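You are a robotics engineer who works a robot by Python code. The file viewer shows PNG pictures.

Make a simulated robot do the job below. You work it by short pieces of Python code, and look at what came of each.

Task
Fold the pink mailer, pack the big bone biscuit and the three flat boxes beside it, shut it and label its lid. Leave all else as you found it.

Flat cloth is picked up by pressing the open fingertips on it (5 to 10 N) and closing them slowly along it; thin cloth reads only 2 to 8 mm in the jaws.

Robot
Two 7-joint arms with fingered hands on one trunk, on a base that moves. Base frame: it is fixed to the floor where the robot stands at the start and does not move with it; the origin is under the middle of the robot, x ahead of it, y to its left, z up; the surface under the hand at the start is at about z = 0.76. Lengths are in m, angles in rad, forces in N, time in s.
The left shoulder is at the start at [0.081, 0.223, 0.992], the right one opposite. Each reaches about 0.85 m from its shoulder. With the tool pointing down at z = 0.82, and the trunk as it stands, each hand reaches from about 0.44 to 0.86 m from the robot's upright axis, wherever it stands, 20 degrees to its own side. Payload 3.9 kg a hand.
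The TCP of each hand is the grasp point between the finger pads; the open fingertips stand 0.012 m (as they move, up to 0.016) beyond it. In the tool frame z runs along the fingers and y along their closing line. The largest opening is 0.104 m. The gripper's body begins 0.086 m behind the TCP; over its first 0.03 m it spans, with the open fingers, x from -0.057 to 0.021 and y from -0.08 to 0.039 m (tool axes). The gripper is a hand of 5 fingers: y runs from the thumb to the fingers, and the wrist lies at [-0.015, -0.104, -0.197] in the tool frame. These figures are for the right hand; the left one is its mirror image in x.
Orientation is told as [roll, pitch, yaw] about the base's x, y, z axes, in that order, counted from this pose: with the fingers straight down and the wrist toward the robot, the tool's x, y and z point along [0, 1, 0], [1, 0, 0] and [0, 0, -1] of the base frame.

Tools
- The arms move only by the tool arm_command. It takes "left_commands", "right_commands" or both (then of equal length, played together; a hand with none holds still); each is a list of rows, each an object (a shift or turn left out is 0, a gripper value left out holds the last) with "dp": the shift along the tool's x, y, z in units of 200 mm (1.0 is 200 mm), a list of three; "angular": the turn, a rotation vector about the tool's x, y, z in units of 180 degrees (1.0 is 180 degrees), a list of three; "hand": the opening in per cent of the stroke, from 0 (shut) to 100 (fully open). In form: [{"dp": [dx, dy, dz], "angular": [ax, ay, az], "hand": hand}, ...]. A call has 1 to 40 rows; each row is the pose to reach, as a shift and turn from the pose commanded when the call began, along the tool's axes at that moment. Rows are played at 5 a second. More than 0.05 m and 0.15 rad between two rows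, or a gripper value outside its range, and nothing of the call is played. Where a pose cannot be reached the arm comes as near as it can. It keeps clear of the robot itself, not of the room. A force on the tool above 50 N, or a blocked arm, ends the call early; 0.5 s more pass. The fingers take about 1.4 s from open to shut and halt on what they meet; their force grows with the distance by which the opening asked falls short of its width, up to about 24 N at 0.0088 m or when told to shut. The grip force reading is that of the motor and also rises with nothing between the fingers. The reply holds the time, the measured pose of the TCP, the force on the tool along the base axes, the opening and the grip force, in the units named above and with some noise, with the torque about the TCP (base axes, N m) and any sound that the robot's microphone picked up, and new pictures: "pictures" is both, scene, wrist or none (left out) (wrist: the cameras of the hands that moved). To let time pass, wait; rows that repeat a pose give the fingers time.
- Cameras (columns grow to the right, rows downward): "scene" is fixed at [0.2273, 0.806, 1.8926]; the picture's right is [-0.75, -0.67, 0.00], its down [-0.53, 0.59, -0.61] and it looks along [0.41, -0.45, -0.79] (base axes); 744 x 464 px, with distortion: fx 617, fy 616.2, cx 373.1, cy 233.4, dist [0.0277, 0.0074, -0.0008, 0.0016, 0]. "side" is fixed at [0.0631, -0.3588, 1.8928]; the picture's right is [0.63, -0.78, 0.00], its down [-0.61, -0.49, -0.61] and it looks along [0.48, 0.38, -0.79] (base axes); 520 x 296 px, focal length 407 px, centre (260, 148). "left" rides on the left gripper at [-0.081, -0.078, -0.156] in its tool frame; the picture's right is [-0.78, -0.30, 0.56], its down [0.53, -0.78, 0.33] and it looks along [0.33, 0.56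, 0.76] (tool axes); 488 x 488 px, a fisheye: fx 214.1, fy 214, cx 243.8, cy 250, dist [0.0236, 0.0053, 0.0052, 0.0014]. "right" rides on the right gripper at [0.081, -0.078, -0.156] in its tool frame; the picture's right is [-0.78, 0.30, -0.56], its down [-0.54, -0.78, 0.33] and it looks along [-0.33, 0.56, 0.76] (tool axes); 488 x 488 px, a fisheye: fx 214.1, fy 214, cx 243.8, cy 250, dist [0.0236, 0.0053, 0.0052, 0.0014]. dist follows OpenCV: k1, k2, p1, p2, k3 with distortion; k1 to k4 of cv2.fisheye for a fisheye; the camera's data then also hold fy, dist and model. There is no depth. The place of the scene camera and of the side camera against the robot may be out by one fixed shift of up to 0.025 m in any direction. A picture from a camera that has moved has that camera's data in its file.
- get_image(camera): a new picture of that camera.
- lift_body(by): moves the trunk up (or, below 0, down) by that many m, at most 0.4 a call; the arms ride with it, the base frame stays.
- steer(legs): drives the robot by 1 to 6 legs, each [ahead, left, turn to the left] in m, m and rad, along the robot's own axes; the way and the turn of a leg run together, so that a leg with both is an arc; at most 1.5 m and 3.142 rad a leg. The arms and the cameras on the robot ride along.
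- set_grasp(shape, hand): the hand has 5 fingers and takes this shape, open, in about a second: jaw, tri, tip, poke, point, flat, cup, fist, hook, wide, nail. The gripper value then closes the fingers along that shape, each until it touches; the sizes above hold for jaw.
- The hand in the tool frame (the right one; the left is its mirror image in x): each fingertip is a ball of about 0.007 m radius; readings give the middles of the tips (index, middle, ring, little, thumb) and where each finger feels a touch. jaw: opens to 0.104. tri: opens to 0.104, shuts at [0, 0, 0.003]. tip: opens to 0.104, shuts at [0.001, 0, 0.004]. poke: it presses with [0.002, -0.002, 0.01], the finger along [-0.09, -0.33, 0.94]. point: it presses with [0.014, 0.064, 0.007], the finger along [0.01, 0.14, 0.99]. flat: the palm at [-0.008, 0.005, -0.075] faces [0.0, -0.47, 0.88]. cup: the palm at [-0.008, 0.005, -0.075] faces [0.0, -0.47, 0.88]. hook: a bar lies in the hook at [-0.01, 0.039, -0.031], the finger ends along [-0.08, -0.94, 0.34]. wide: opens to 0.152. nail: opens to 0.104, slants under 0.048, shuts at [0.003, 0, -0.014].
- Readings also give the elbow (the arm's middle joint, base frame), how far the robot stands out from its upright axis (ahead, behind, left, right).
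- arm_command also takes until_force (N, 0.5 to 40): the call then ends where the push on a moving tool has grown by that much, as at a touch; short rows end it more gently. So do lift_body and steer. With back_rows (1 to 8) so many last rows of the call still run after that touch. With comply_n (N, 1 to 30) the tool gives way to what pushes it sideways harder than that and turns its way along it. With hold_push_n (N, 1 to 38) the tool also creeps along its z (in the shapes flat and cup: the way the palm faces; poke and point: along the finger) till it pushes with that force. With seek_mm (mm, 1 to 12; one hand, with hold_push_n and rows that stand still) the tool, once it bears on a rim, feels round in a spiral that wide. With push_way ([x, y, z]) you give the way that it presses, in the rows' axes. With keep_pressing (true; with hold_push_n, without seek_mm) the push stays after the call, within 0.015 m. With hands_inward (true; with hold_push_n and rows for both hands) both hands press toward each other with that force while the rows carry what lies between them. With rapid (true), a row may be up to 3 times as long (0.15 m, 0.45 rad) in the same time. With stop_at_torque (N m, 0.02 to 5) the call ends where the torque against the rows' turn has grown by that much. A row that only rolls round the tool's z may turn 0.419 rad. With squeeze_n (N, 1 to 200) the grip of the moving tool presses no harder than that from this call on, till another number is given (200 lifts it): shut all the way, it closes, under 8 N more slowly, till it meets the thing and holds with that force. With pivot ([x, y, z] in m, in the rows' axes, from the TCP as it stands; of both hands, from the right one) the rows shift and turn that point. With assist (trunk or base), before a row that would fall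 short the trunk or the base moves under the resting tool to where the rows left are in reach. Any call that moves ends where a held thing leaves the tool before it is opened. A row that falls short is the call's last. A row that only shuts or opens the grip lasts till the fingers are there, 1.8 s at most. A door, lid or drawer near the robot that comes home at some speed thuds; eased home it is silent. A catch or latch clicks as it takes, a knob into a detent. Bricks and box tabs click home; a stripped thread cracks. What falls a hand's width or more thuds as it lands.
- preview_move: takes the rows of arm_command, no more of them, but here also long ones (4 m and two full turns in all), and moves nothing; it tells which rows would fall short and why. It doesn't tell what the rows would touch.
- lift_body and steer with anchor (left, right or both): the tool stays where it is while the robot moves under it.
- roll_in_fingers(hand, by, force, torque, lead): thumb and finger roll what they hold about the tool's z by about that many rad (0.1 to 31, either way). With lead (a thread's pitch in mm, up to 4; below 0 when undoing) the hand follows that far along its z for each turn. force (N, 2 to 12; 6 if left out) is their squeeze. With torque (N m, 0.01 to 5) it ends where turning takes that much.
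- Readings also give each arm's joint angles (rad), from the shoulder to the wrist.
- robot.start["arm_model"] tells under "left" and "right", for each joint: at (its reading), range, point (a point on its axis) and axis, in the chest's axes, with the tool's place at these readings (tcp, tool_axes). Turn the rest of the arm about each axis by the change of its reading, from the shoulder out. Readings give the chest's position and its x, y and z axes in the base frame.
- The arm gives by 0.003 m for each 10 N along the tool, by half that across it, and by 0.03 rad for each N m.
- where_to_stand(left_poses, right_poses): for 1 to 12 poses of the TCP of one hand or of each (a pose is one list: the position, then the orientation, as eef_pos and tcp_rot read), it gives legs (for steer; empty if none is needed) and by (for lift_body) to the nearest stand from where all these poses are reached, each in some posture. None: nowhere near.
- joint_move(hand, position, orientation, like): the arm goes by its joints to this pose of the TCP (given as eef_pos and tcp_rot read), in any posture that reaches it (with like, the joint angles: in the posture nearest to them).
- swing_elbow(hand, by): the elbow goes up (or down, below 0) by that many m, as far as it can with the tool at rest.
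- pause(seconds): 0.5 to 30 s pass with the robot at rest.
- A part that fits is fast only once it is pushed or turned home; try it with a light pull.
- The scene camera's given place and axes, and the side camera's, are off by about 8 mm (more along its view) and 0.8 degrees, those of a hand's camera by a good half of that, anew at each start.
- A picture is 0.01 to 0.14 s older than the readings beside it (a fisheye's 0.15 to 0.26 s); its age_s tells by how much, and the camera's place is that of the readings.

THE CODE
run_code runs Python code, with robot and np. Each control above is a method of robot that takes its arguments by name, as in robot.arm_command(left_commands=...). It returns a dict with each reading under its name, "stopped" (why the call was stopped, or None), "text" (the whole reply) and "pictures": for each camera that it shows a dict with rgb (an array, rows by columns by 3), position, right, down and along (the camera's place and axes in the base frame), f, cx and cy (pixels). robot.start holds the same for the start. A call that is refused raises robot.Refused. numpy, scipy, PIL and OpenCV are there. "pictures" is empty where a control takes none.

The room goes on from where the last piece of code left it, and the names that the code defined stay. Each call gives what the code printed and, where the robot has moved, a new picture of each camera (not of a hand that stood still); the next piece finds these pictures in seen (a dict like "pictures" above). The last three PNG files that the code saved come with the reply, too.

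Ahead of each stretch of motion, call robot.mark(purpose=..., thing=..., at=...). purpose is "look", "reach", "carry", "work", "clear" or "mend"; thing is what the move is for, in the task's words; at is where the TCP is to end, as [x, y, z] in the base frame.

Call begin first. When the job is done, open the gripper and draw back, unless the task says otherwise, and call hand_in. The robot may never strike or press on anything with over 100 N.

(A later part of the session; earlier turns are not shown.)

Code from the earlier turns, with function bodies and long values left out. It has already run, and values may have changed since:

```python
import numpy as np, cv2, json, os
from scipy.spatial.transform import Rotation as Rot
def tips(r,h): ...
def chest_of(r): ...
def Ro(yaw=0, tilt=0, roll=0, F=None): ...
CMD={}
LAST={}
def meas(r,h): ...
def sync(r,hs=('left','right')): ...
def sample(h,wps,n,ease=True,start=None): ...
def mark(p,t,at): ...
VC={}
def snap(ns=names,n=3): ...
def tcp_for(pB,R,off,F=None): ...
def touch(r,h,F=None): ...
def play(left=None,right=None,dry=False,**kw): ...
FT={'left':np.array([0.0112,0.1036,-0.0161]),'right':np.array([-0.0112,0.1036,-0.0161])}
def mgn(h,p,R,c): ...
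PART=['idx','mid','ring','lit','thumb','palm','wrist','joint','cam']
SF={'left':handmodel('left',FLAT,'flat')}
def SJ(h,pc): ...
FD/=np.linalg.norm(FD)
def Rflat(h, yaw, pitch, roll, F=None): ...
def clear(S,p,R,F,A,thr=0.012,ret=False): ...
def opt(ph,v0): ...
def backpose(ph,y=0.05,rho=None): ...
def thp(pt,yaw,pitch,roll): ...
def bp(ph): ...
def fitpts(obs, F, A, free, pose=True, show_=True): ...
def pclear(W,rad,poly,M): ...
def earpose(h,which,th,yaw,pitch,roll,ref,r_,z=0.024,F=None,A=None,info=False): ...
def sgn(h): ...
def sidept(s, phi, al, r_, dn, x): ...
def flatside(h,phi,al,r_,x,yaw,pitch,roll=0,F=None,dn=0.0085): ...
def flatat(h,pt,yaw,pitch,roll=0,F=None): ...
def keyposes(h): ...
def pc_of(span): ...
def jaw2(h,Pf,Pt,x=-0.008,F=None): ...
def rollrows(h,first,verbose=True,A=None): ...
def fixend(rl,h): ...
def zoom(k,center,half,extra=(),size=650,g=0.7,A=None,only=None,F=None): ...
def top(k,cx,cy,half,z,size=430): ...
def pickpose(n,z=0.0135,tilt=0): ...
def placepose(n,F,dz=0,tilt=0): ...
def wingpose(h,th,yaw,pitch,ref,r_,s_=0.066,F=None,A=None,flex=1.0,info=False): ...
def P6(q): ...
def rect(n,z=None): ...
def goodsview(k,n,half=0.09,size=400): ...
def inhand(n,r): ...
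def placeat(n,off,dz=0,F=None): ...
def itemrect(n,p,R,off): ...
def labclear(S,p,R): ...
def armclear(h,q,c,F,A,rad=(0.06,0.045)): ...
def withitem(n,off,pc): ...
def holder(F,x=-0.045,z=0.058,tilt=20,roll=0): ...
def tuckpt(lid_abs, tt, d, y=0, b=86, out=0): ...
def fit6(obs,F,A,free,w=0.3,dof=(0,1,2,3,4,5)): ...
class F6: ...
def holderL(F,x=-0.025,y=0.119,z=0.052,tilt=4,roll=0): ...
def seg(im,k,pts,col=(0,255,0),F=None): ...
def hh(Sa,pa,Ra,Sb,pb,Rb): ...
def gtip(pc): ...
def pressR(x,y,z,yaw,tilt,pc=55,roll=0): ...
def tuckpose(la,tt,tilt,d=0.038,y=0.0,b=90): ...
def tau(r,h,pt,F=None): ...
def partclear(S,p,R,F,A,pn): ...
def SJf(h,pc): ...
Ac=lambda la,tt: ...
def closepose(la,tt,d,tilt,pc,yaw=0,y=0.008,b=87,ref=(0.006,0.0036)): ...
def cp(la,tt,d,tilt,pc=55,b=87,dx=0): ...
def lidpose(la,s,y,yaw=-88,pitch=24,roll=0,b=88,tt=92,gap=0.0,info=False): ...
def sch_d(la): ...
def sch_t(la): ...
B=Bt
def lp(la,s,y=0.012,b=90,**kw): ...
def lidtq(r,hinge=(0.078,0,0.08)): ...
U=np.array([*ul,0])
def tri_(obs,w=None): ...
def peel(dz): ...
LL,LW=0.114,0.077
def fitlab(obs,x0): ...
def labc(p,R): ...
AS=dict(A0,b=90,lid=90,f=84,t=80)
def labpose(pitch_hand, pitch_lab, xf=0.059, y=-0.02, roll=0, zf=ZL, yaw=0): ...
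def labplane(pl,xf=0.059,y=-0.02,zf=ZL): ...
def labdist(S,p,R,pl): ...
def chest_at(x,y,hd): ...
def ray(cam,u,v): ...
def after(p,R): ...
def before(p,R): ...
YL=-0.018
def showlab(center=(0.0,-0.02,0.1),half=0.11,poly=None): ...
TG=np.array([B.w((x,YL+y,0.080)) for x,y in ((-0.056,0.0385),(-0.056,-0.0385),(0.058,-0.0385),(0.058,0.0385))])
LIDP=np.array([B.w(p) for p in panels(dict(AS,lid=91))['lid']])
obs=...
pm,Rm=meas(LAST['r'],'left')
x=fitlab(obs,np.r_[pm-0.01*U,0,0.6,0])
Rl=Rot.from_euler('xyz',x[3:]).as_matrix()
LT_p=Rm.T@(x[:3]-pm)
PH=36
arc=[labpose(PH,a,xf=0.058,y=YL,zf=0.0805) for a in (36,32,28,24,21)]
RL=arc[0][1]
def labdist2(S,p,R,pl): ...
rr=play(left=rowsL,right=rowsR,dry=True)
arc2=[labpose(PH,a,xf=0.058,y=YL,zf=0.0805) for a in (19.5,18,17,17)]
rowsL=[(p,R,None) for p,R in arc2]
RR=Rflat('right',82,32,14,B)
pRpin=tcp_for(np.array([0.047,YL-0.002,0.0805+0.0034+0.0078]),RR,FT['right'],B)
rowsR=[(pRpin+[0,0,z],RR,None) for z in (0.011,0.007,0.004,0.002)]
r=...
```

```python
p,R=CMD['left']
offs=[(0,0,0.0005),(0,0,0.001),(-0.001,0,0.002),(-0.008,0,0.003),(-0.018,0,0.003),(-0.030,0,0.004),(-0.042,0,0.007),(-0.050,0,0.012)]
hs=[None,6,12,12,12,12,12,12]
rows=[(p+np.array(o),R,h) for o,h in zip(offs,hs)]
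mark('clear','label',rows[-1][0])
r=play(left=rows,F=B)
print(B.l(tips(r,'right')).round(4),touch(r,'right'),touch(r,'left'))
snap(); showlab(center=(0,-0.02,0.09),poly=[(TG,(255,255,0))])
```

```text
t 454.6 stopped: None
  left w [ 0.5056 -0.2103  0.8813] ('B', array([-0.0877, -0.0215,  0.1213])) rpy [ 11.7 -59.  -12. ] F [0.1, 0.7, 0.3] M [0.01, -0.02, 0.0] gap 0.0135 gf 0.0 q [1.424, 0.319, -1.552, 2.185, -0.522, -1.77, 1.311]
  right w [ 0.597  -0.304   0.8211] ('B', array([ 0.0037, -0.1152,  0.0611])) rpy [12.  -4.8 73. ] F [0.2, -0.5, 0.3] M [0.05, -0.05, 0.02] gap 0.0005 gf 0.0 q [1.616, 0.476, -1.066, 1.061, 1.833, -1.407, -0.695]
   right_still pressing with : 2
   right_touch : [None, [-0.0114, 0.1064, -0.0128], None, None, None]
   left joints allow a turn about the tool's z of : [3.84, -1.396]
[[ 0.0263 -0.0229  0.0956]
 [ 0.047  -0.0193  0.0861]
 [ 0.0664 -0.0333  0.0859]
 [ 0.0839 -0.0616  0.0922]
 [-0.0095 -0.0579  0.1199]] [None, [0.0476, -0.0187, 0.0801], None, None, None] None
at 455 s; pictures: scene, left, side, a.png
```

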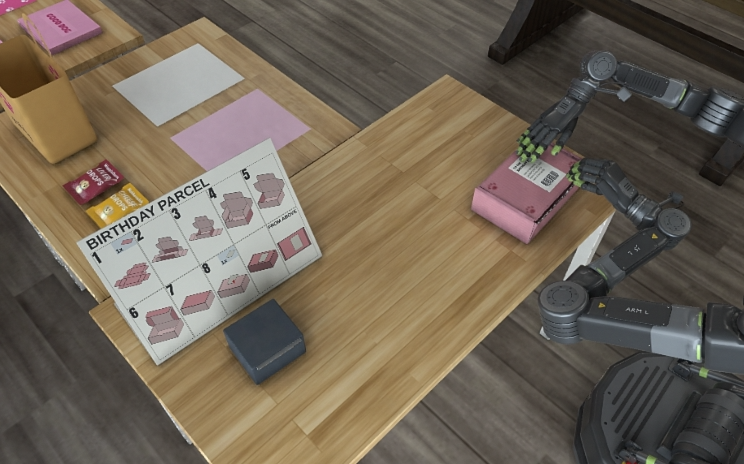

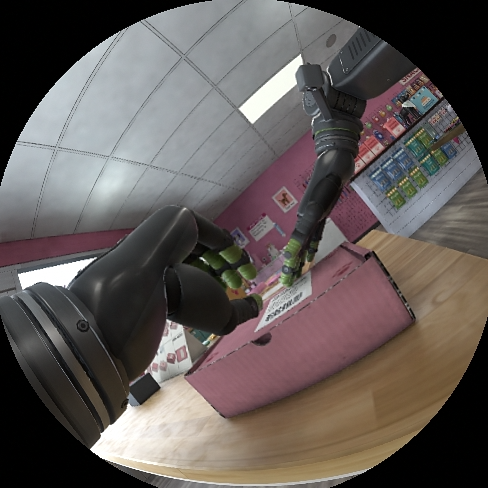

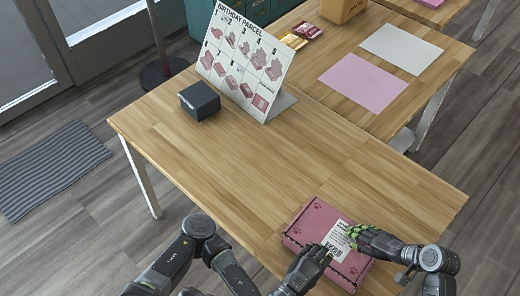

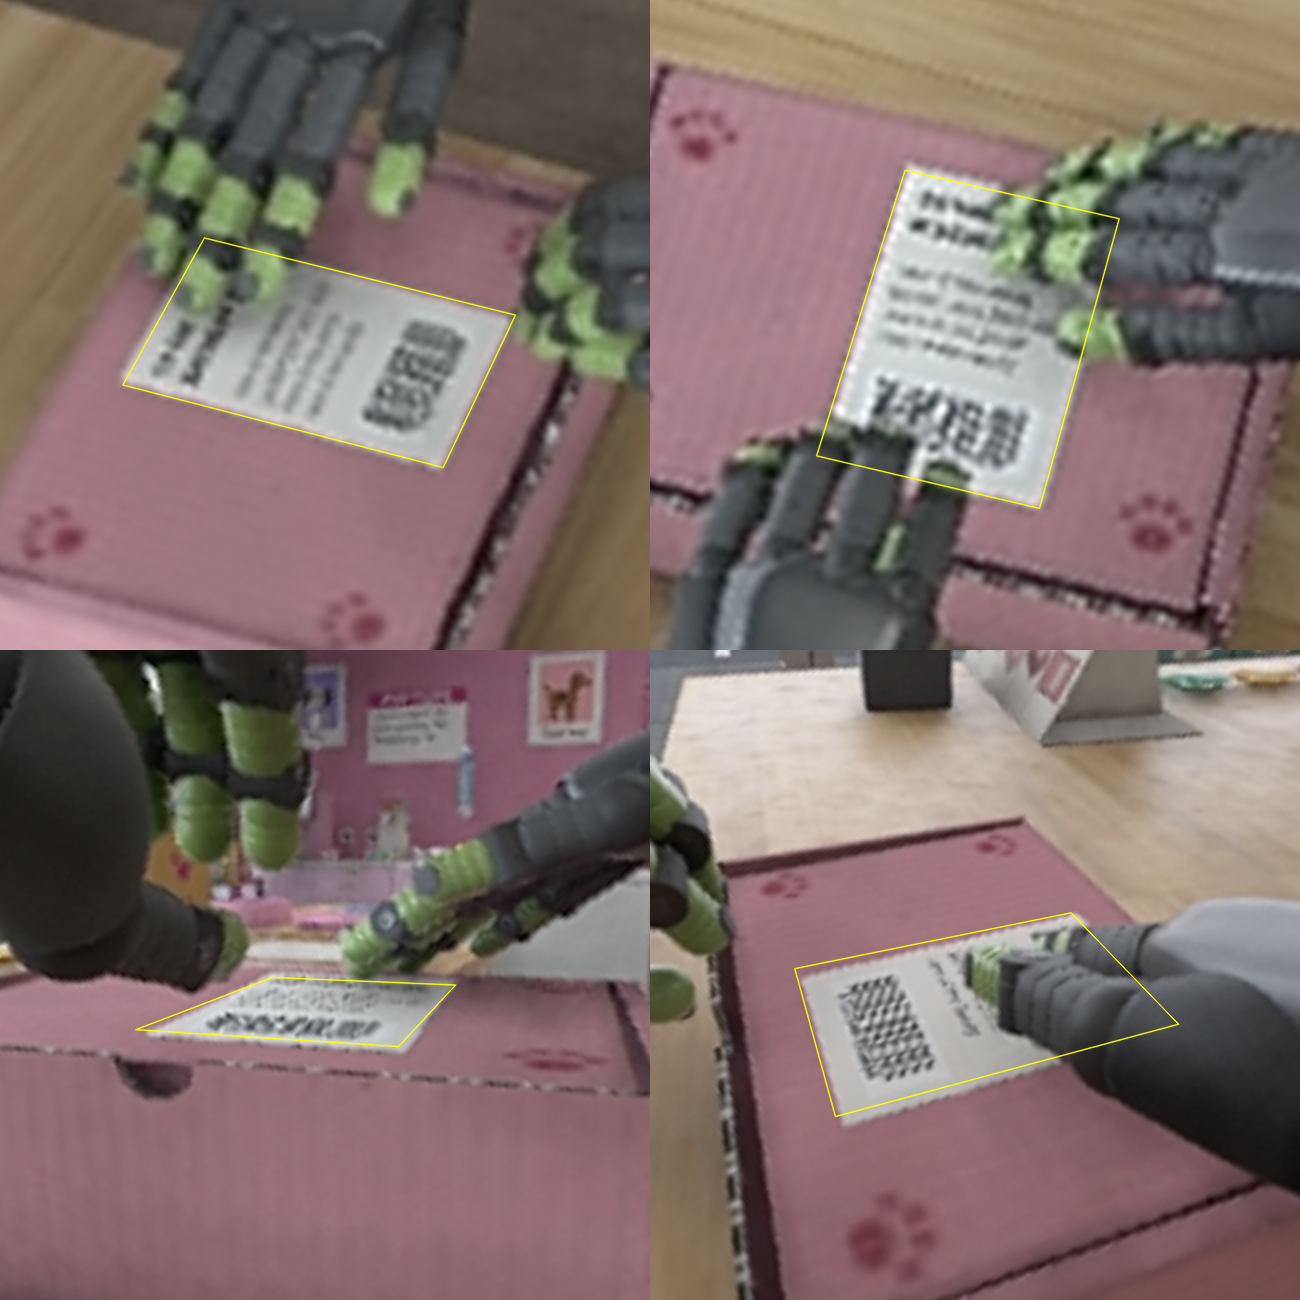

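```python
r=LAST['r']; cc=chest_of(r)
for pitch in (12,16,20,24):
    R=Rflat('right',84,pitch,0,B)
    for (x,y) in ((0.001,-0.016),(0.025,0.012),(-0.023,0.012),(-0.023,-0.042)):
        p=tcp_for(np.array([x,y,0.080+0.0075]),R,FT['right'],B)
        o=clear(SF['right'][SF['right'][:,4]>=4],p,R,B,AS,0.02)
        print(pitch,x,y,o,mgn('right',p,R,cc))
def pressL(x,y,z,yaw,tilt,pc=55,roll=0):
    R=Ro(yaw,tilt,roll,B); return tcp_for(np.array([x,y,z]),R,np.array([-0.006,gtip(pc),0.0036]),B),R
R=Rflat('right',84,18,0,B); p=tcp_for(np.array([-0.023,0.012,0.0875]),R,FT['right'],B)
for yaw,tl in ((-15,18),(-25,25),(-25,35),(-15,35)):
    pl_,Rl_=pressL(-0.052,0.07,0.0855,yaw,tl); print(yaw,tl,clear(SJ('left',55),pl_,Rl_,B,AS,0.015),hh(SJ('left',55),pl_,Rl_,SF['right'],p,R),mgn('left',pl_,Rl_,cc))
```

```text
12 0.001 -0.016 lid:thumb-0 t:thumb+10 feR:thumb-1 beR:palm+20 wR:thumb-0 oR:thumb-4 iR:thumb-1 0.73/0.84
12 0.025 0.012 lid:thumb-4 feR:thumb+6 beR:palm+19 wR:thumb-4 oR:thumb-3 iR:thumb-3 0.74/0.85
12 -0.023 0.012 f:thumb+3 lid:thumb-4 t:thumb-4 feR:thumb-0 wR:thumb-4 oR:thumb-3 iR:thumb-3 0.81/0.83
12 -0.023 -0.042 f:thumb+3 lid:thumb+2 t:thumb+2 feR:thumb+4 wR:thumb+6 oR:thumb+1 iR:thumb+1 0.73/0.83
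16 0.001 -0.016 lid:thumb+4 t:thumb+13 feR:thumb+6 wR:thumb+6 oR:thumb+4 iR:thumb+5 0.72/0.85
16 0.025 0.012 lid:thumb+3 feR:thumb+14 wR:thumb+5 oR:thumb+7 iR:thumb+6 0.72/0.86
16 -0.023 0.012 f:thumb+7 lid:thumb+3 t:thumb+4 feR:thumb+9 wR:thumb+5 oR:thumb+7 iR:thumb+6 0.79/0.84
16 -0.023 -0.042 f:thumb+7 lid:thumb+6 t:thumb+6 feR:thumb+9 wR:thumb+10 oR:thumb+7 iR:thumb+7 0.72/0.85
20 0.001 -0.016 lid:thumb+8 t:thumb+15 feR:thumb+14 wR:thumb+13 oR:thumb+12 iR:thumb+13 0.70/0.87
20 0.025 0.012 lid:thumb+8 wR:thumb+14 oR:thumb+17 iR:thumb+15 0.71/0.87
20 -0.023 0.012 f:thumb+11 lid:thumb+10 t:thumb+10 feR:thumb+18 wR:thumb+14 oR:thumb+17 iR:thumb+15 0.76/0.86
20 -0.023 -0.042 f:thumb+11 lid:thumb+10 t:thumb+10 feR:thumb+15 wR:thumb+14 oR:thumb+13 iR:thumb+12 0.70/0.86
24 0.001 -0.016 lid:thumb+12 t:thumb+18 oR:thumb+20 iR:thumb+20 0.68/0.88
24 0.025 0.012 lid:thumb+12 0.68/0.89
24 -0.023 0.012 f:thumb+14 lid:thumb+13 t:thumb+13 0.73/0.88
24 -0.023 -0.042 f:thumb+14 lid:thumb+13 t:thumb+13 wR:thumb+18 oR:thumb+19 iR:thumb+18 0.68/0.88
-15 18 lid:mid-4 t:idx+14 feL:ring+13 wL:ring+4 oL:lit+14 iL:ring+9 idx-mid +49 0.29/0.91
-25 25 f:thumb+15 lid:mid-4 t:idx+14 feL:ring+14 wL:ring+5 oL:lit+13 iL:ring+10 idx-mid +50 0.27/0.87
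-25 35 f:thumb+11 lid:mid-4 t:thumb+13 feL:lit+13 wL:ring+5 oL:lit+11 iL:ring+10 idx-mid +50 0.23/0.84
-15 35 lid:mid-4 t:idx+14 feL:ring+12 wL:ring+4 oL:lit+11 iL:ring+8 idx-mid +50 0.19/0.84
at 455 s; pictures: none, as the robot has not moved
```

```python
sync(LAST['r'])
pS,RS=pressL(-0.050,0.072,0.0845,-22,25)
pl0,Rl0_=CMD['left']
wl=[(pl0+np.array([-0.004,0.04,0.012]),Ro(-16,45,6,B),40),(pS+np.array([0,0,0.028]),RS,55),(pS+np.array([0,0,0.008]),RS,55)]
rowsL=sample('left',wl,9); rowsL=[(p,R,h) for (p,R,_),h in zip(rowsL,[15,20,28,36,45,55,55,55,55])]+[(pS+np.array([0,0,0.003]),RS,55),(pS,RS,55)]
RW=Rflat('right',84,21,2,B)
def wp(x,y,z=0.0865): return tcp_for(np.array([x,y,z]),RW,FT['right'],B)
pr0,Rr0=CMD['right']
rowsR=[(pr0+np.array([0,0,0.006]),Rr0,None),(pr0+np.array([0,0,0.011]),Rr0,None)]
rowsR+=sample('right',[(wp(0.012,-0.016,0.100),RW),(wp(0.001,-0.015,0.094),RW)],7,start=rowsR[-1][:2])+[(wp(0.001,-0.015,0.089),RW,None),(wp(0.001,-0.015,0.086),RW,None)]
for w,v in zip(rowsL,rowsR): print(clear(SJ('left',w[2]),w[0],w[1],B,AS,0.008),'|',clear(SF['right'],v[0],v[1],B,AS,0.004),'|',hh(SJ('left',w[2]),w[0],w[1],SF['right'],v[0],v[1]))
rr=play(left=rowsL,right=rowsR,dry=True)
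```

```text
| lid:ring+2 | idx-thumb +61
 |  | idx-thumb +65
 |  | idx-thumb +69
 |  | idx-thumb +73
 |  | idx-idx +84
 |  | idx-idx +84
 |  | idx-idx +89
 |  | idx-idx +86
lid:mid+3 |  | idx-idx +82
lid:mid-2 wL:ring+5 | lid:mid+0 | idx-idx +82
lid:mid-5 wL:ring+3 iL:ring+7 | lid:mid-3 | idx-idx +82
PREVIEW 11 rows: every row is in reach
left fingertips at the last pose, as now bent (base frame): [[0.524, -0.109, 0.836], [0.531, -0.093, 0.836], [0.536, -0.078, 0.84], [0.538, -0.063, 0.852], [0.502, -0.095, 0.825]]
right fingertips at the last pose, as now bent (base frame): [[0.572, -0.212, 0.849], [0.593, -0.204, 0.846], [0.614, -0.215, 0.847], [0.635, -0.243, 0.853], [0.538, -0.254, 0.86]]
at 455 s; pictures: scene, side
```

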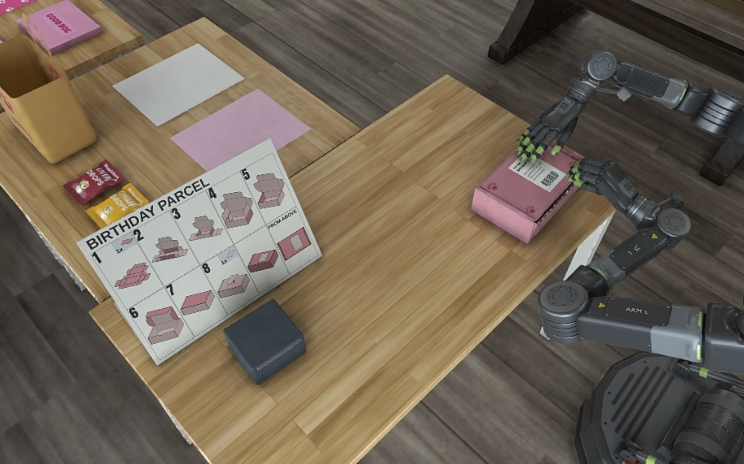

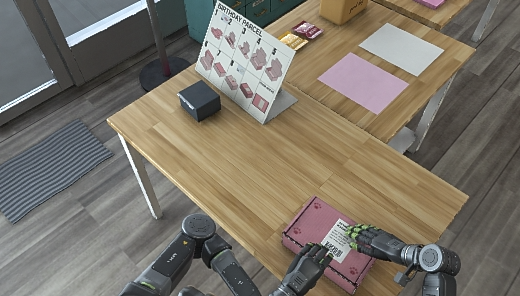

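```python
rowsR[-2]=(wp(0.001,-0.015,0.091),RW,None); rowsR[-1]=(wp(0.001,-0.015,0.0885),RW,None)
mark('work','label',rowsR[-1][0])
r=play(left=rowsL,right=rowsR,F=B)
print(B.l(tips(r,'right')).round(4),touch(r,'right'),touch(r,'left'))
if not r['stopped']:
    p,R=CMD['right']
    r=play(right=[(p,R,None)]*7,F=B,hold_push_n=8,push_way=[float(v) for v in R.T@np.array([0,0,-1.])])
    print(B.l(tips(r,'right')).round(4),touch(r,'right'),touch(r,'left'))
snap(); showlab(center=(0,-0.02,0.09),poly=[(TG,(255,255,0))])
```

```text
t 458.0 stopped: None
  left w [ 0.5129 -0.0994  0.8344] ('B', array([-0.0804,  0.0894,  0.0744])) rpy [ -0.1 -25.3 -21.8] F [0.5, 0.6, 0.7] M [-0.01, 0.02, -0.01] gap 0.0566 gf 0.1 q [1.501, 0.895, -1.279, 2.262, 0.506, -1.115, 1.103]
  right w [ 0.571  -0.2972  0.802 ] ('B', array([-0.0223, -0.1084,  0.042 ])) rpy [  2.3 -16.4  82.6] F [0.1, -0.7, -0.3] M [-0.01, 0.03, 0.03] gap 0.0005 gf 0.1 q [1.424, 0.602, -0.949, 1.318, 1.883, -1.255, -0.901]
   left joints allow a turn about the tool's z of : [4.014, -1.92]
   right joints allow a turn about the tool's z of : [4.014, -1.222]
[[-0.0209 -0.0215  0.0936]
 [ 0.002  -0.0139  0.0901]
 [ 0.0214 -0.0253  0.0913]
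 [ 0.0415 -0.0519  0.0969]
 [-0.055  -0.0641  0.1043]] None None
t 460.0 stopped: None
  left w [ 0.5125 -0.0994  0.8342] ('B', array([-0.0808,  0.0894,  0.0742])) rpy [ -0.1 -25.3 -21.8] F [-0.2, 0.6, 0.2] M [-0.03, 0.01, 0.01] gap 0.0566 gf 0.0 q [1.501, 0.895, -1.281, 2.26, 0.506, -1.114, 1.103]
  right w [ 0.5707 -0.2968  0.7926] ('B', array([-0.0226, -0.108 ,  0.0326])) rpy [  1.9 -17.9  82.6] F [-1.2, -0.4, 7.6] M [0.61, -0.21, 0.0] gap 0.0005 gf 0.1 q [1.391, 0.602, -0.937, 1.314, 1.89, -1.234, -0.935]
   left_mean force : [0.01, 0.01, 0.04]
   right_mean force : [-0.03, -0.27, 4.14]
   right_touch : [None, [-0.0099, 0.106, -0.0158], [-0.0335, 0.0963, -0.0204], None, None]
   right joints allow a turn about the tool's z of : [4.014, -1.222]
[[-0.0225 -0.0229  0.0871]
 [ 0.0015 -0.0142  0.085 ]
 [ 0.0218 -0.0273  0.0853]
 [ 0.0407 -0.053   0.0896]
 [-0.0558 -0.0652  0.0957]] [None, [0.0, -0.014, 0.0799], [0.0222, -0.0274, 0.0805], None, None] None
at 460 s; pictures: scene, right, left, side, a.png
```

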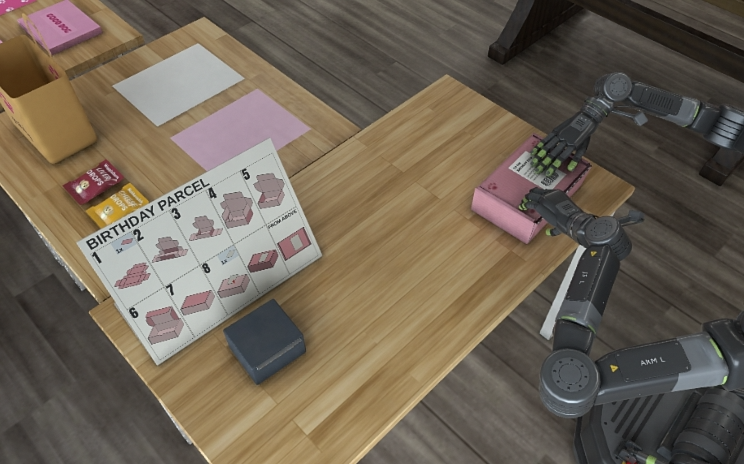

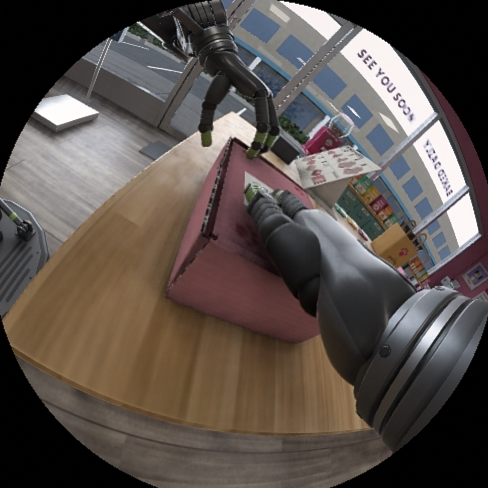

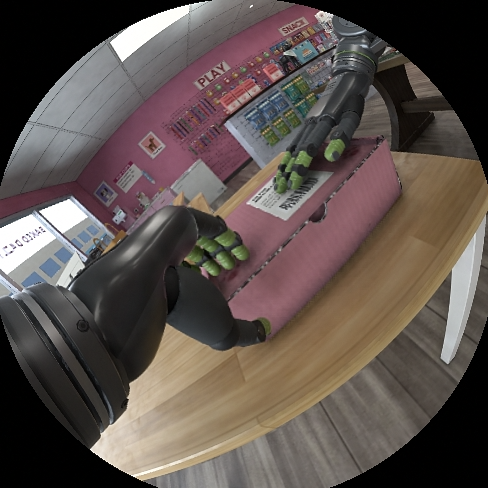

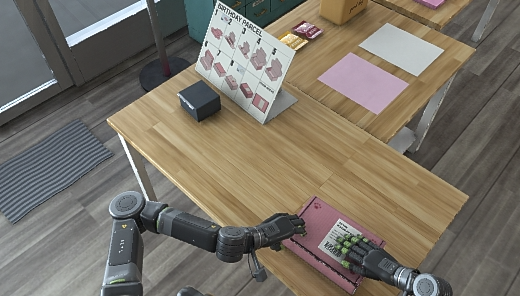

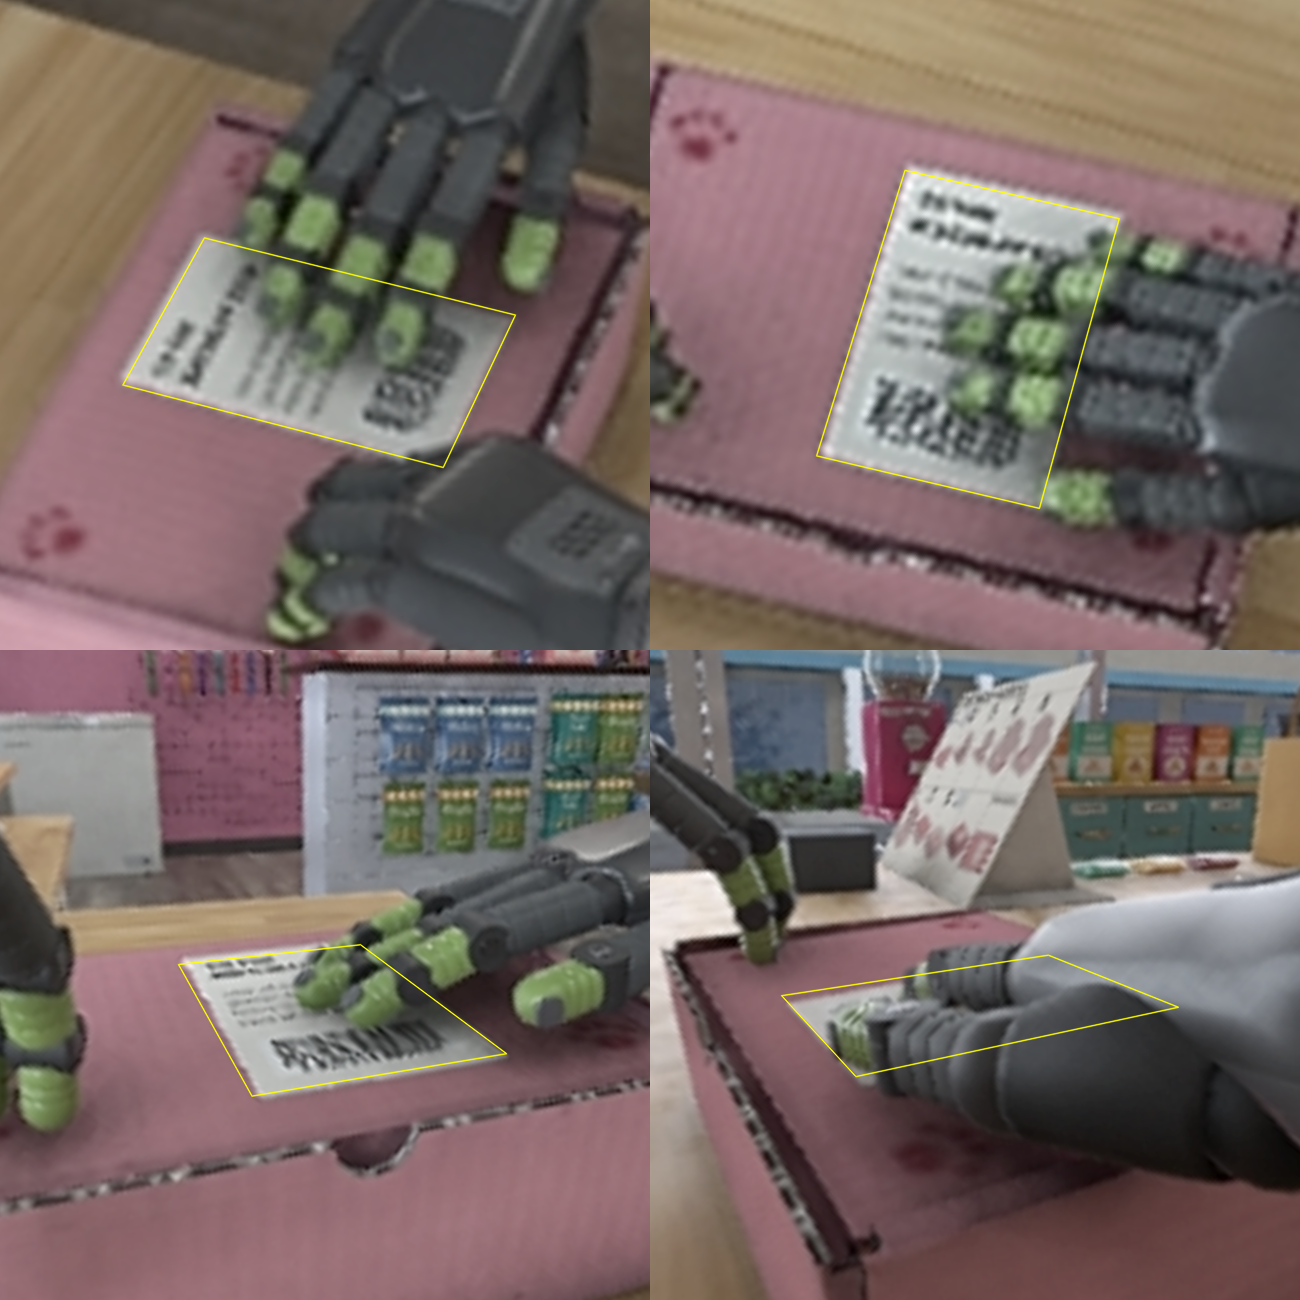

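```python
sync(LAST['r'])
p,R=CMD['left']; mark('work','pink mailer',p)
r=play(left=[(p,R,None)]*4,F=B,hold_push_n=6,keep_pressing=True,push_way=[float(v) for v in R.T@np.array([0,0,-1.])])
sync(r)
p,R=CMD['right']; t0=p+R@FT['right']; tB=B.l(t0)
R2=R@Rot.from_rotvec(FD*np.radians(-3)).as_matrix()
def rubrow(x,y,Rr): return (B.w((x,y,tB[2]))-Rr@FT['right'],Rr,None)
rows=[rubrow(x,y,R2) for x,y in ((0.005,-0.014),(0.013,-0.013),(0.021,-0.009),(0.026,-0.002),(0.026,0.006),(0.025,0.012))]
mark('work','label',rows[-1][0])
r=play(right=rows,F=B,hold_push_n=7,push_way=[float(v) for v in R.T@np.array([0,0,-1.])])
print(B.l(tips(r,'right')).round(4),touch(r,'right'),touch(r,'left'))
snap(); showlab(center=(0,-0.02,0.09),poly=[(TG,(255,255,0))])
```

```text
t 461.3 stopped: None
  left w [ 0.5136 -0.0977  0.8334] ('B', array([-0.0797,  0.0911,  0.0734])) rpy [  0.2 -26.  -21.9] F [-1.5, 0.7, 6.2] M [-0.04, -0.24, 0.05] gap 0.0569 gf 0.1 q [1.489, 0.895, -1.281, 2.262, 0.482, -1.107, 1.108]
  right w [ 0.5703 -0.2968  0.7921] ('B', array([-0.023 , -0.108 ,  0.0321])) rpy [  1.7 -17.8  82.8] F [0.4, 0.4, 6.8] M [0.58, -0.19, 0.02] gap 0.0005 gf 0.1 q [1.391, 0.6, -0.939, 1.311, 1.887, -1.236, -0.937]
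   left_mean force : [-0.98, 0.69, 4.19]
   left_still pressing with : 6
   left_touch : [None, [0.0119, 0.0347, 0.0117], None, None, None]
   right_mean force : [-0.22, -0.79, 5.64]
   right_touch : [[0.0108, 0.0946, -0.0197], [-0.0107, 0.107, -0.0166], [-0.0338, 0.0964, -0.021], None, None]
   left joints allow a turn about the tool's z of : [4.014, -1.92]
t 463.1 stopped: None
  left w [ 0.5141 -0.0979  0.8314] ('B', array([-0.0792,  0.0909,  0.0714])) rpy [  0.3 -26.  -22. ] F [2.2, 1.4, 6.3] M [-0.01, -0.22, 0.05] gap 0.0576 gf 0.0 q [1.489, 0.897, -1.281, 2.258, 0.483, -1.101, 1.107]
  right w [ 0.5998 -0.2706  0.7929] ('B', array([ 0.0065, -0.0818,  0.0329])) rpy [ -1.5 -18.3  85. ] F [-1.6, -4.2, 7.5] M [0.85, -0.21, -0.06] gap 0.0005 gf 0.1 q [1.429, 0.489, -0.937, 1.176, 1.852, -1.232, -1.018]
   left_still pressing with : 6
   left_touch : [None, [0.0128, 0.0366, 0.0118], None, None, None]
   right_touch : [[0.0109, 0.0941, -0.0181], [-0.0126, 0.1038, -0.0138], [-0.0338, 0.0948, -0.0181], None, None]
   right joints allow a turn about the tool's z of : [3.84, -0.873]
[[ 0.0012  0.002   0.0838]
 [ 0.0265  0.0115  0.084 ]
 [ 0.0479 -0.0022  0.0858]
 [ 0.0652 -0.0255  0.0934]
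 [-0.0313 -0.0399  0.094 ]] [[0.0024, 0.0026, 0.0793], [0.0268, 0.0109, 0.0789], [0.0469, -0.0009, 0.0806], None, None] [None, [-0.0391, 0.0886, 0.0769], None, None, None]
at 463 s; pictures: scene, right, side, a.png
```

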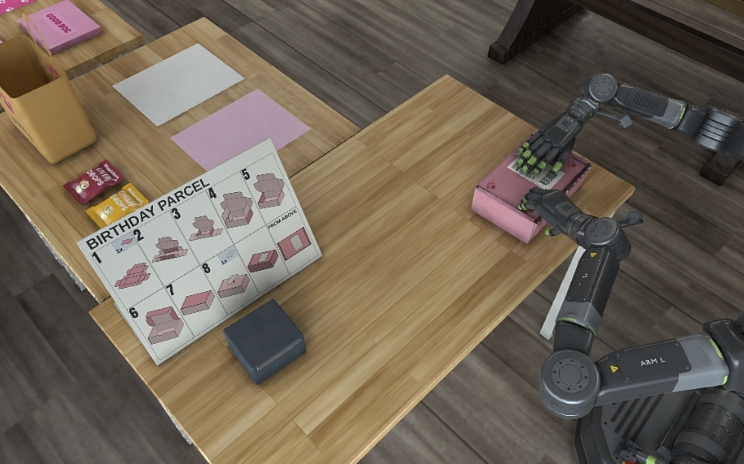

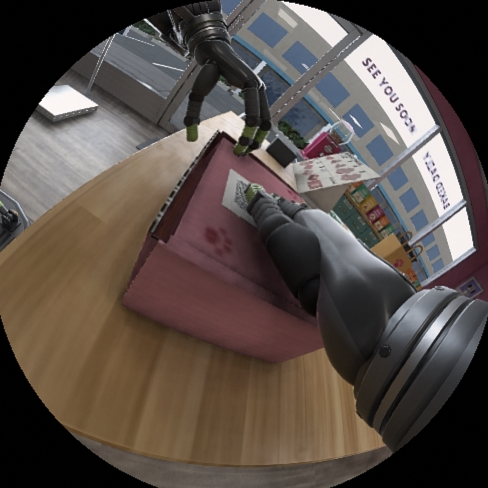

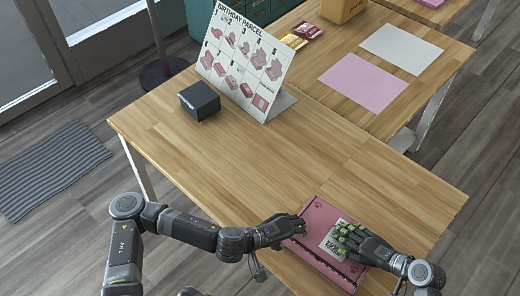

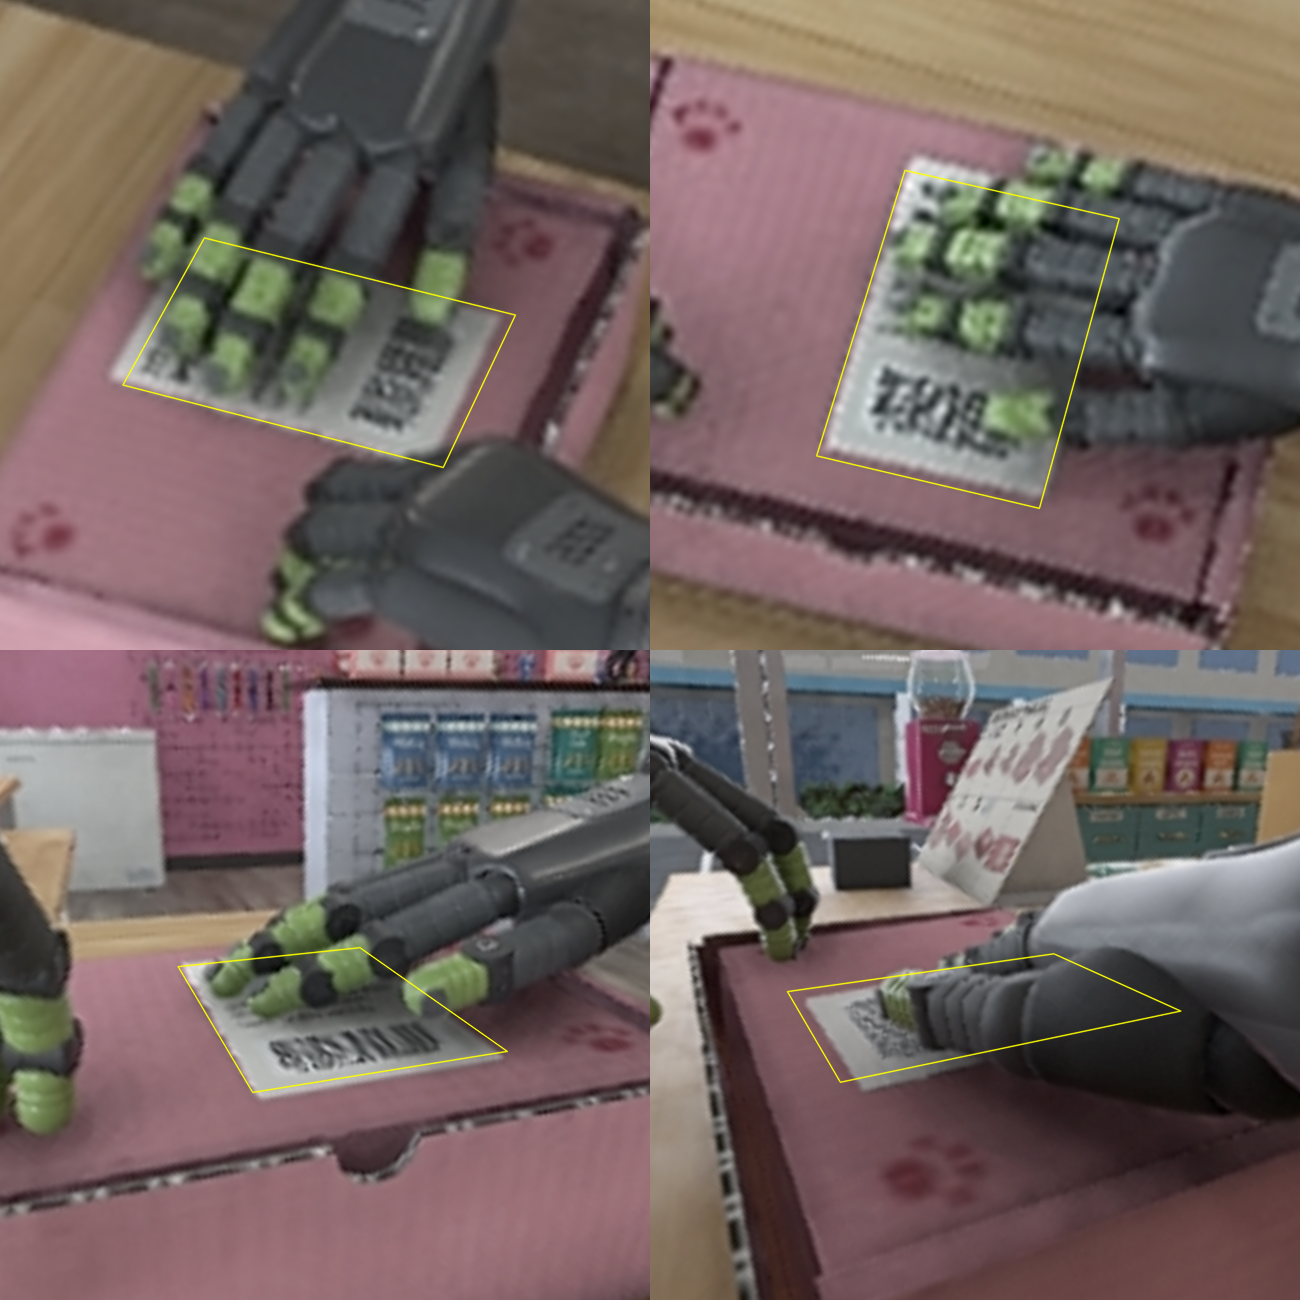

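```python
sync(LAST['r'],('right',))
p,R=CMD['right']; tB=B.l(p+R@FT['right']); print(tB)
path=[(0.028,0.004),(0.029,-0.010),(0.029,-0.025),(0.028,-0.037),(0.021,-0.041),(0.007,-0.042),(-0.008,-0.042),(-0.020,-0.041),(-0.026,-0.035),(-0.027,-0.022),(-0.027,-0.008),(-0.028,0.003),(-0.030,0.010)]
rows=[rubrow(x,y,R) for x,y in path]
mark('work','label',rows[-1][0])
r=play(right=rows,F=B,hold_push_n=7,push_way=[float(v) for v in R.T@np.array([0,0,-1.])])
print(B.l(tips(r,'right')).round(4),touch(r,'right'),touch(r,'left'))
snap(); showlab(center=(0,-0.01,0.08),half=0.14,poly=[(TG,(255,255,0)),(LIDP,(0,255,255))])
```

```text
[0.0253 0.0111 0.0851]
t 466.2 stopped: None
  left w [ 0.5129 -0.0992  0.8334] ('B', array([-0.0804,  0.0896,  0.0734])) rpy [  0.2 -26.  -22.1] F [-0.9, -0.1, 5.5] M [-0.01, -0.24, -0.01] gap 0.0563 gf 0.1 q [1.491, 0.899, -1.279, 2.262, 0.489, -1.101, 1.103]
  right w [ 0.545  -0.273   0.7918] ('B', array([-0.0483, -0.0842,  0.0318])) rpy [ -1.4 -18.3  84.8] F [-0.3, -3.3, 7.3] M [0.83, -0.17, -0.06] gap 0.0005 gf 0.0 q [1.323, 0.613, -0.897, 1.48, 1.803, -1.18, -0.862]
   left_still pressing with : 6
   left_touch : [None, [0.013, 0.0342, 0.0122], None, None, None]
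   right_touch : [None, [-0.0098, 0.1037, -0.0146], [-0.0325, 0.094, -0.0183], None, None]
   right joints allow a turn about the tool's z of : [3.491, -2.269]
[[-0.0538 -0.0001  0.084 ]
 [-0.0306  0.0086  0.0829]
 [-0.0096 -0.0032  0.0847]
 [ 0.0107 -0.0281  0.0922]
 [-0.0858 -0.0422  0.093 ]] [None, [-0.0304, 0.0084, 0.0784], [-0.0089, -0.0042, 0.0794], None, None] [None, [-0.0421, 0.0881, 0.0774], None, None, None]
at 466 s; pictures: scene, right, side, a.png
```

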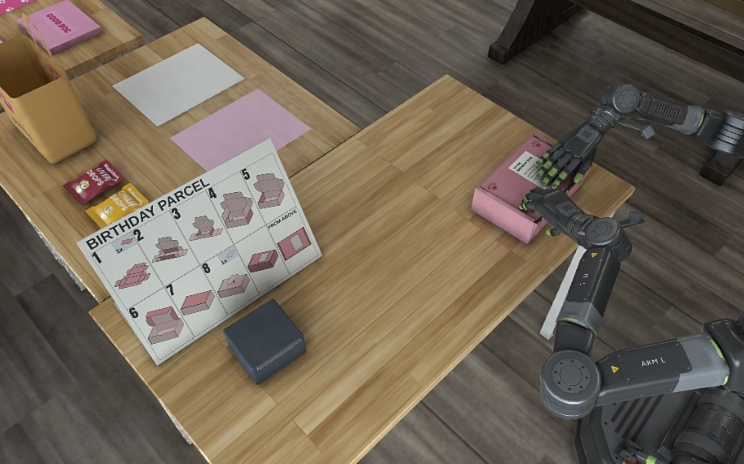

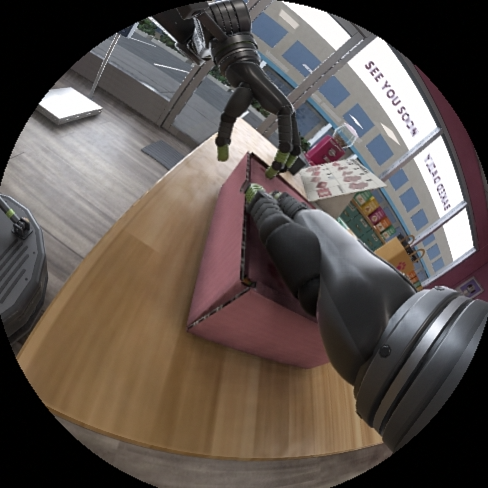

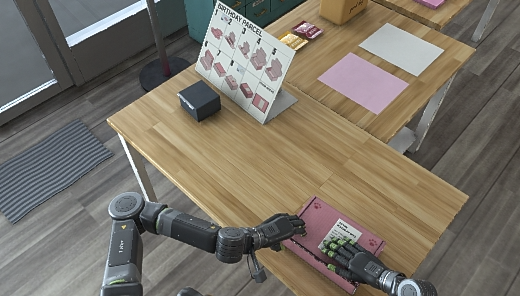

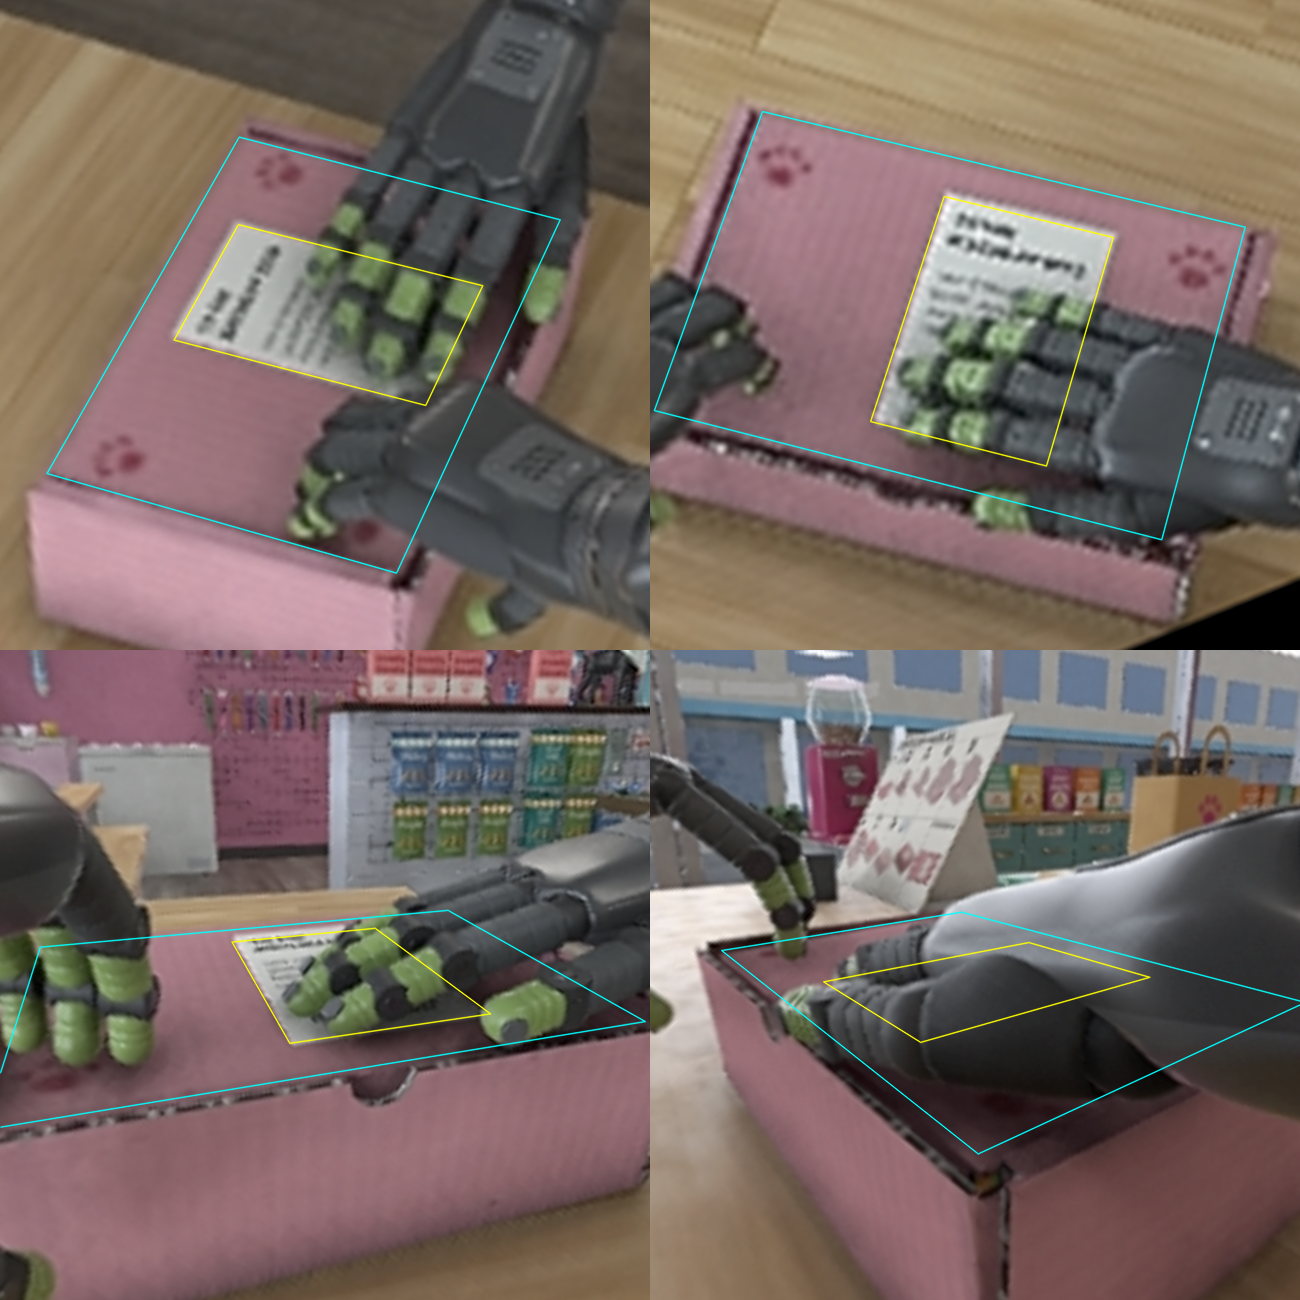

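```python
sync(LAST['r'])
pl0,Rl0_=CMD['left']; pr0,Rr0=CMD['right']
wl=[(pl0+np.array([0,0,0.035]),Rl0_),(pl0+np.array([-0.005,0.025,0.085]),Rl0_),(pl0+np.array([-0.02,0.12,0.135]),Ro(-25,22))]
wr=[(pr0+np.array([0,0,0.035]),Rr0),(pr0+np.array([-0.005,-0.025,0.085]),Rflat('right',80,22,0,B)),(pr0+np.array([-0.03,-0.13,0.15]),Rflat('right',58,26,0,B))]
n=9
rowsL=[(pl0+np.array([0,0,0.008]),Rl0_,None)]+sample('left',wl,n,start=(pl0+np.array([0,0,0.008]),Rl0_)); rowsL=[(p,R,h) for (p,R,_),h in zip(rowsL,[None,None,None,65,80,100,100,100,100,100])]
rowsR=[(pr0+np.array([0,0,0.008]),Rr0,None)]+sample('right',wr,n,start=(pr0+np.array([0,0,0.008]),Rr0)); rowsR=[(p,R,h) for (p,R,_),h in zip(rowsR,[None]*5+[100]*5)]
for w,v in zip(rowsL,rowsR): print(clear(SJ('left',w[2] or 55),w[0]-[0,0,0.005],w[1],B,AS,0.01),'|',clear(SF['right'],v[0]-[0,0,0.008],v[1],B,AS,0.01))
rr=play(left=rowsL,right=rowsR,dry=True)
if 'every row is in reach' in rr['text']:
    mark('clear','pink mailer',rowsR[-1][0])
    r=play(left=rowsL,right=rowsR,F=B)
    snap(n=5); showlab(center=(0,0,0.06),half=0.17,poly=[])
```

```text
lid:mid-0 wL:ring+6 | f:thumb+4 lid:mid-5 t:thumb+6 wR:thumb+8 iR:thumb+9
 | 
 | 
 | 
 | 
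 | 
 | 
 | 
 | 
 | 
PREVIEW 10 rows: every row is in reach
left fingertips at the last pose, as now bent (base frame): [[0.524, 0.001, 0.974], [0.531, 0.017, 0.973], [0.537, 0.031, 0.976], [0.542, 0.047, 0.989], [0.465, 0.035, 0.948]]
right fingertips at the last pose, as now bent (base frame): [[0.553, -0.315, 0.98], [0.577, -0.318, 0.976], [0.59, -0.338, 0.979], [0.598, -0.369, 0.989], [0.506, -0.337, 0.995]]
t 468.8 stopped: None
  left w [0.4954 0.0215 0.9661] ('B', array([-0.0979,  0.2103,  0.2061])) rpy [ -0.1 -21.3 -24.8] F [-0.9, 0.1, 0.0] M [-0.01, -0.02, -0.01] gap 0.1016 gf 0.1 q [1.766, 1.225, -1.047, 2.162, 1.3, -1.084, 0.578]
  right w [ 0.5135 -0.4004  0.9398] ('B', array([-0.0798, -0.2116,  0.1798])) rpy [ -0.3 -10.3  58. ] F [0.3, -0.2, -0.1] M [0.0, 0.03, -0.01] gap 0.0005 gf 0.0 q [1.588, 0.953, -0.82, 1.756, 1.728, -1.335, -0.241]
   left joints allow a turn about the tool's z of : [3.491, -2.443]
   right joints allow a turn about the tool's z of : [3.491, -2.443]
at 469 s; pictures: scene, right, left, side, a.png
```

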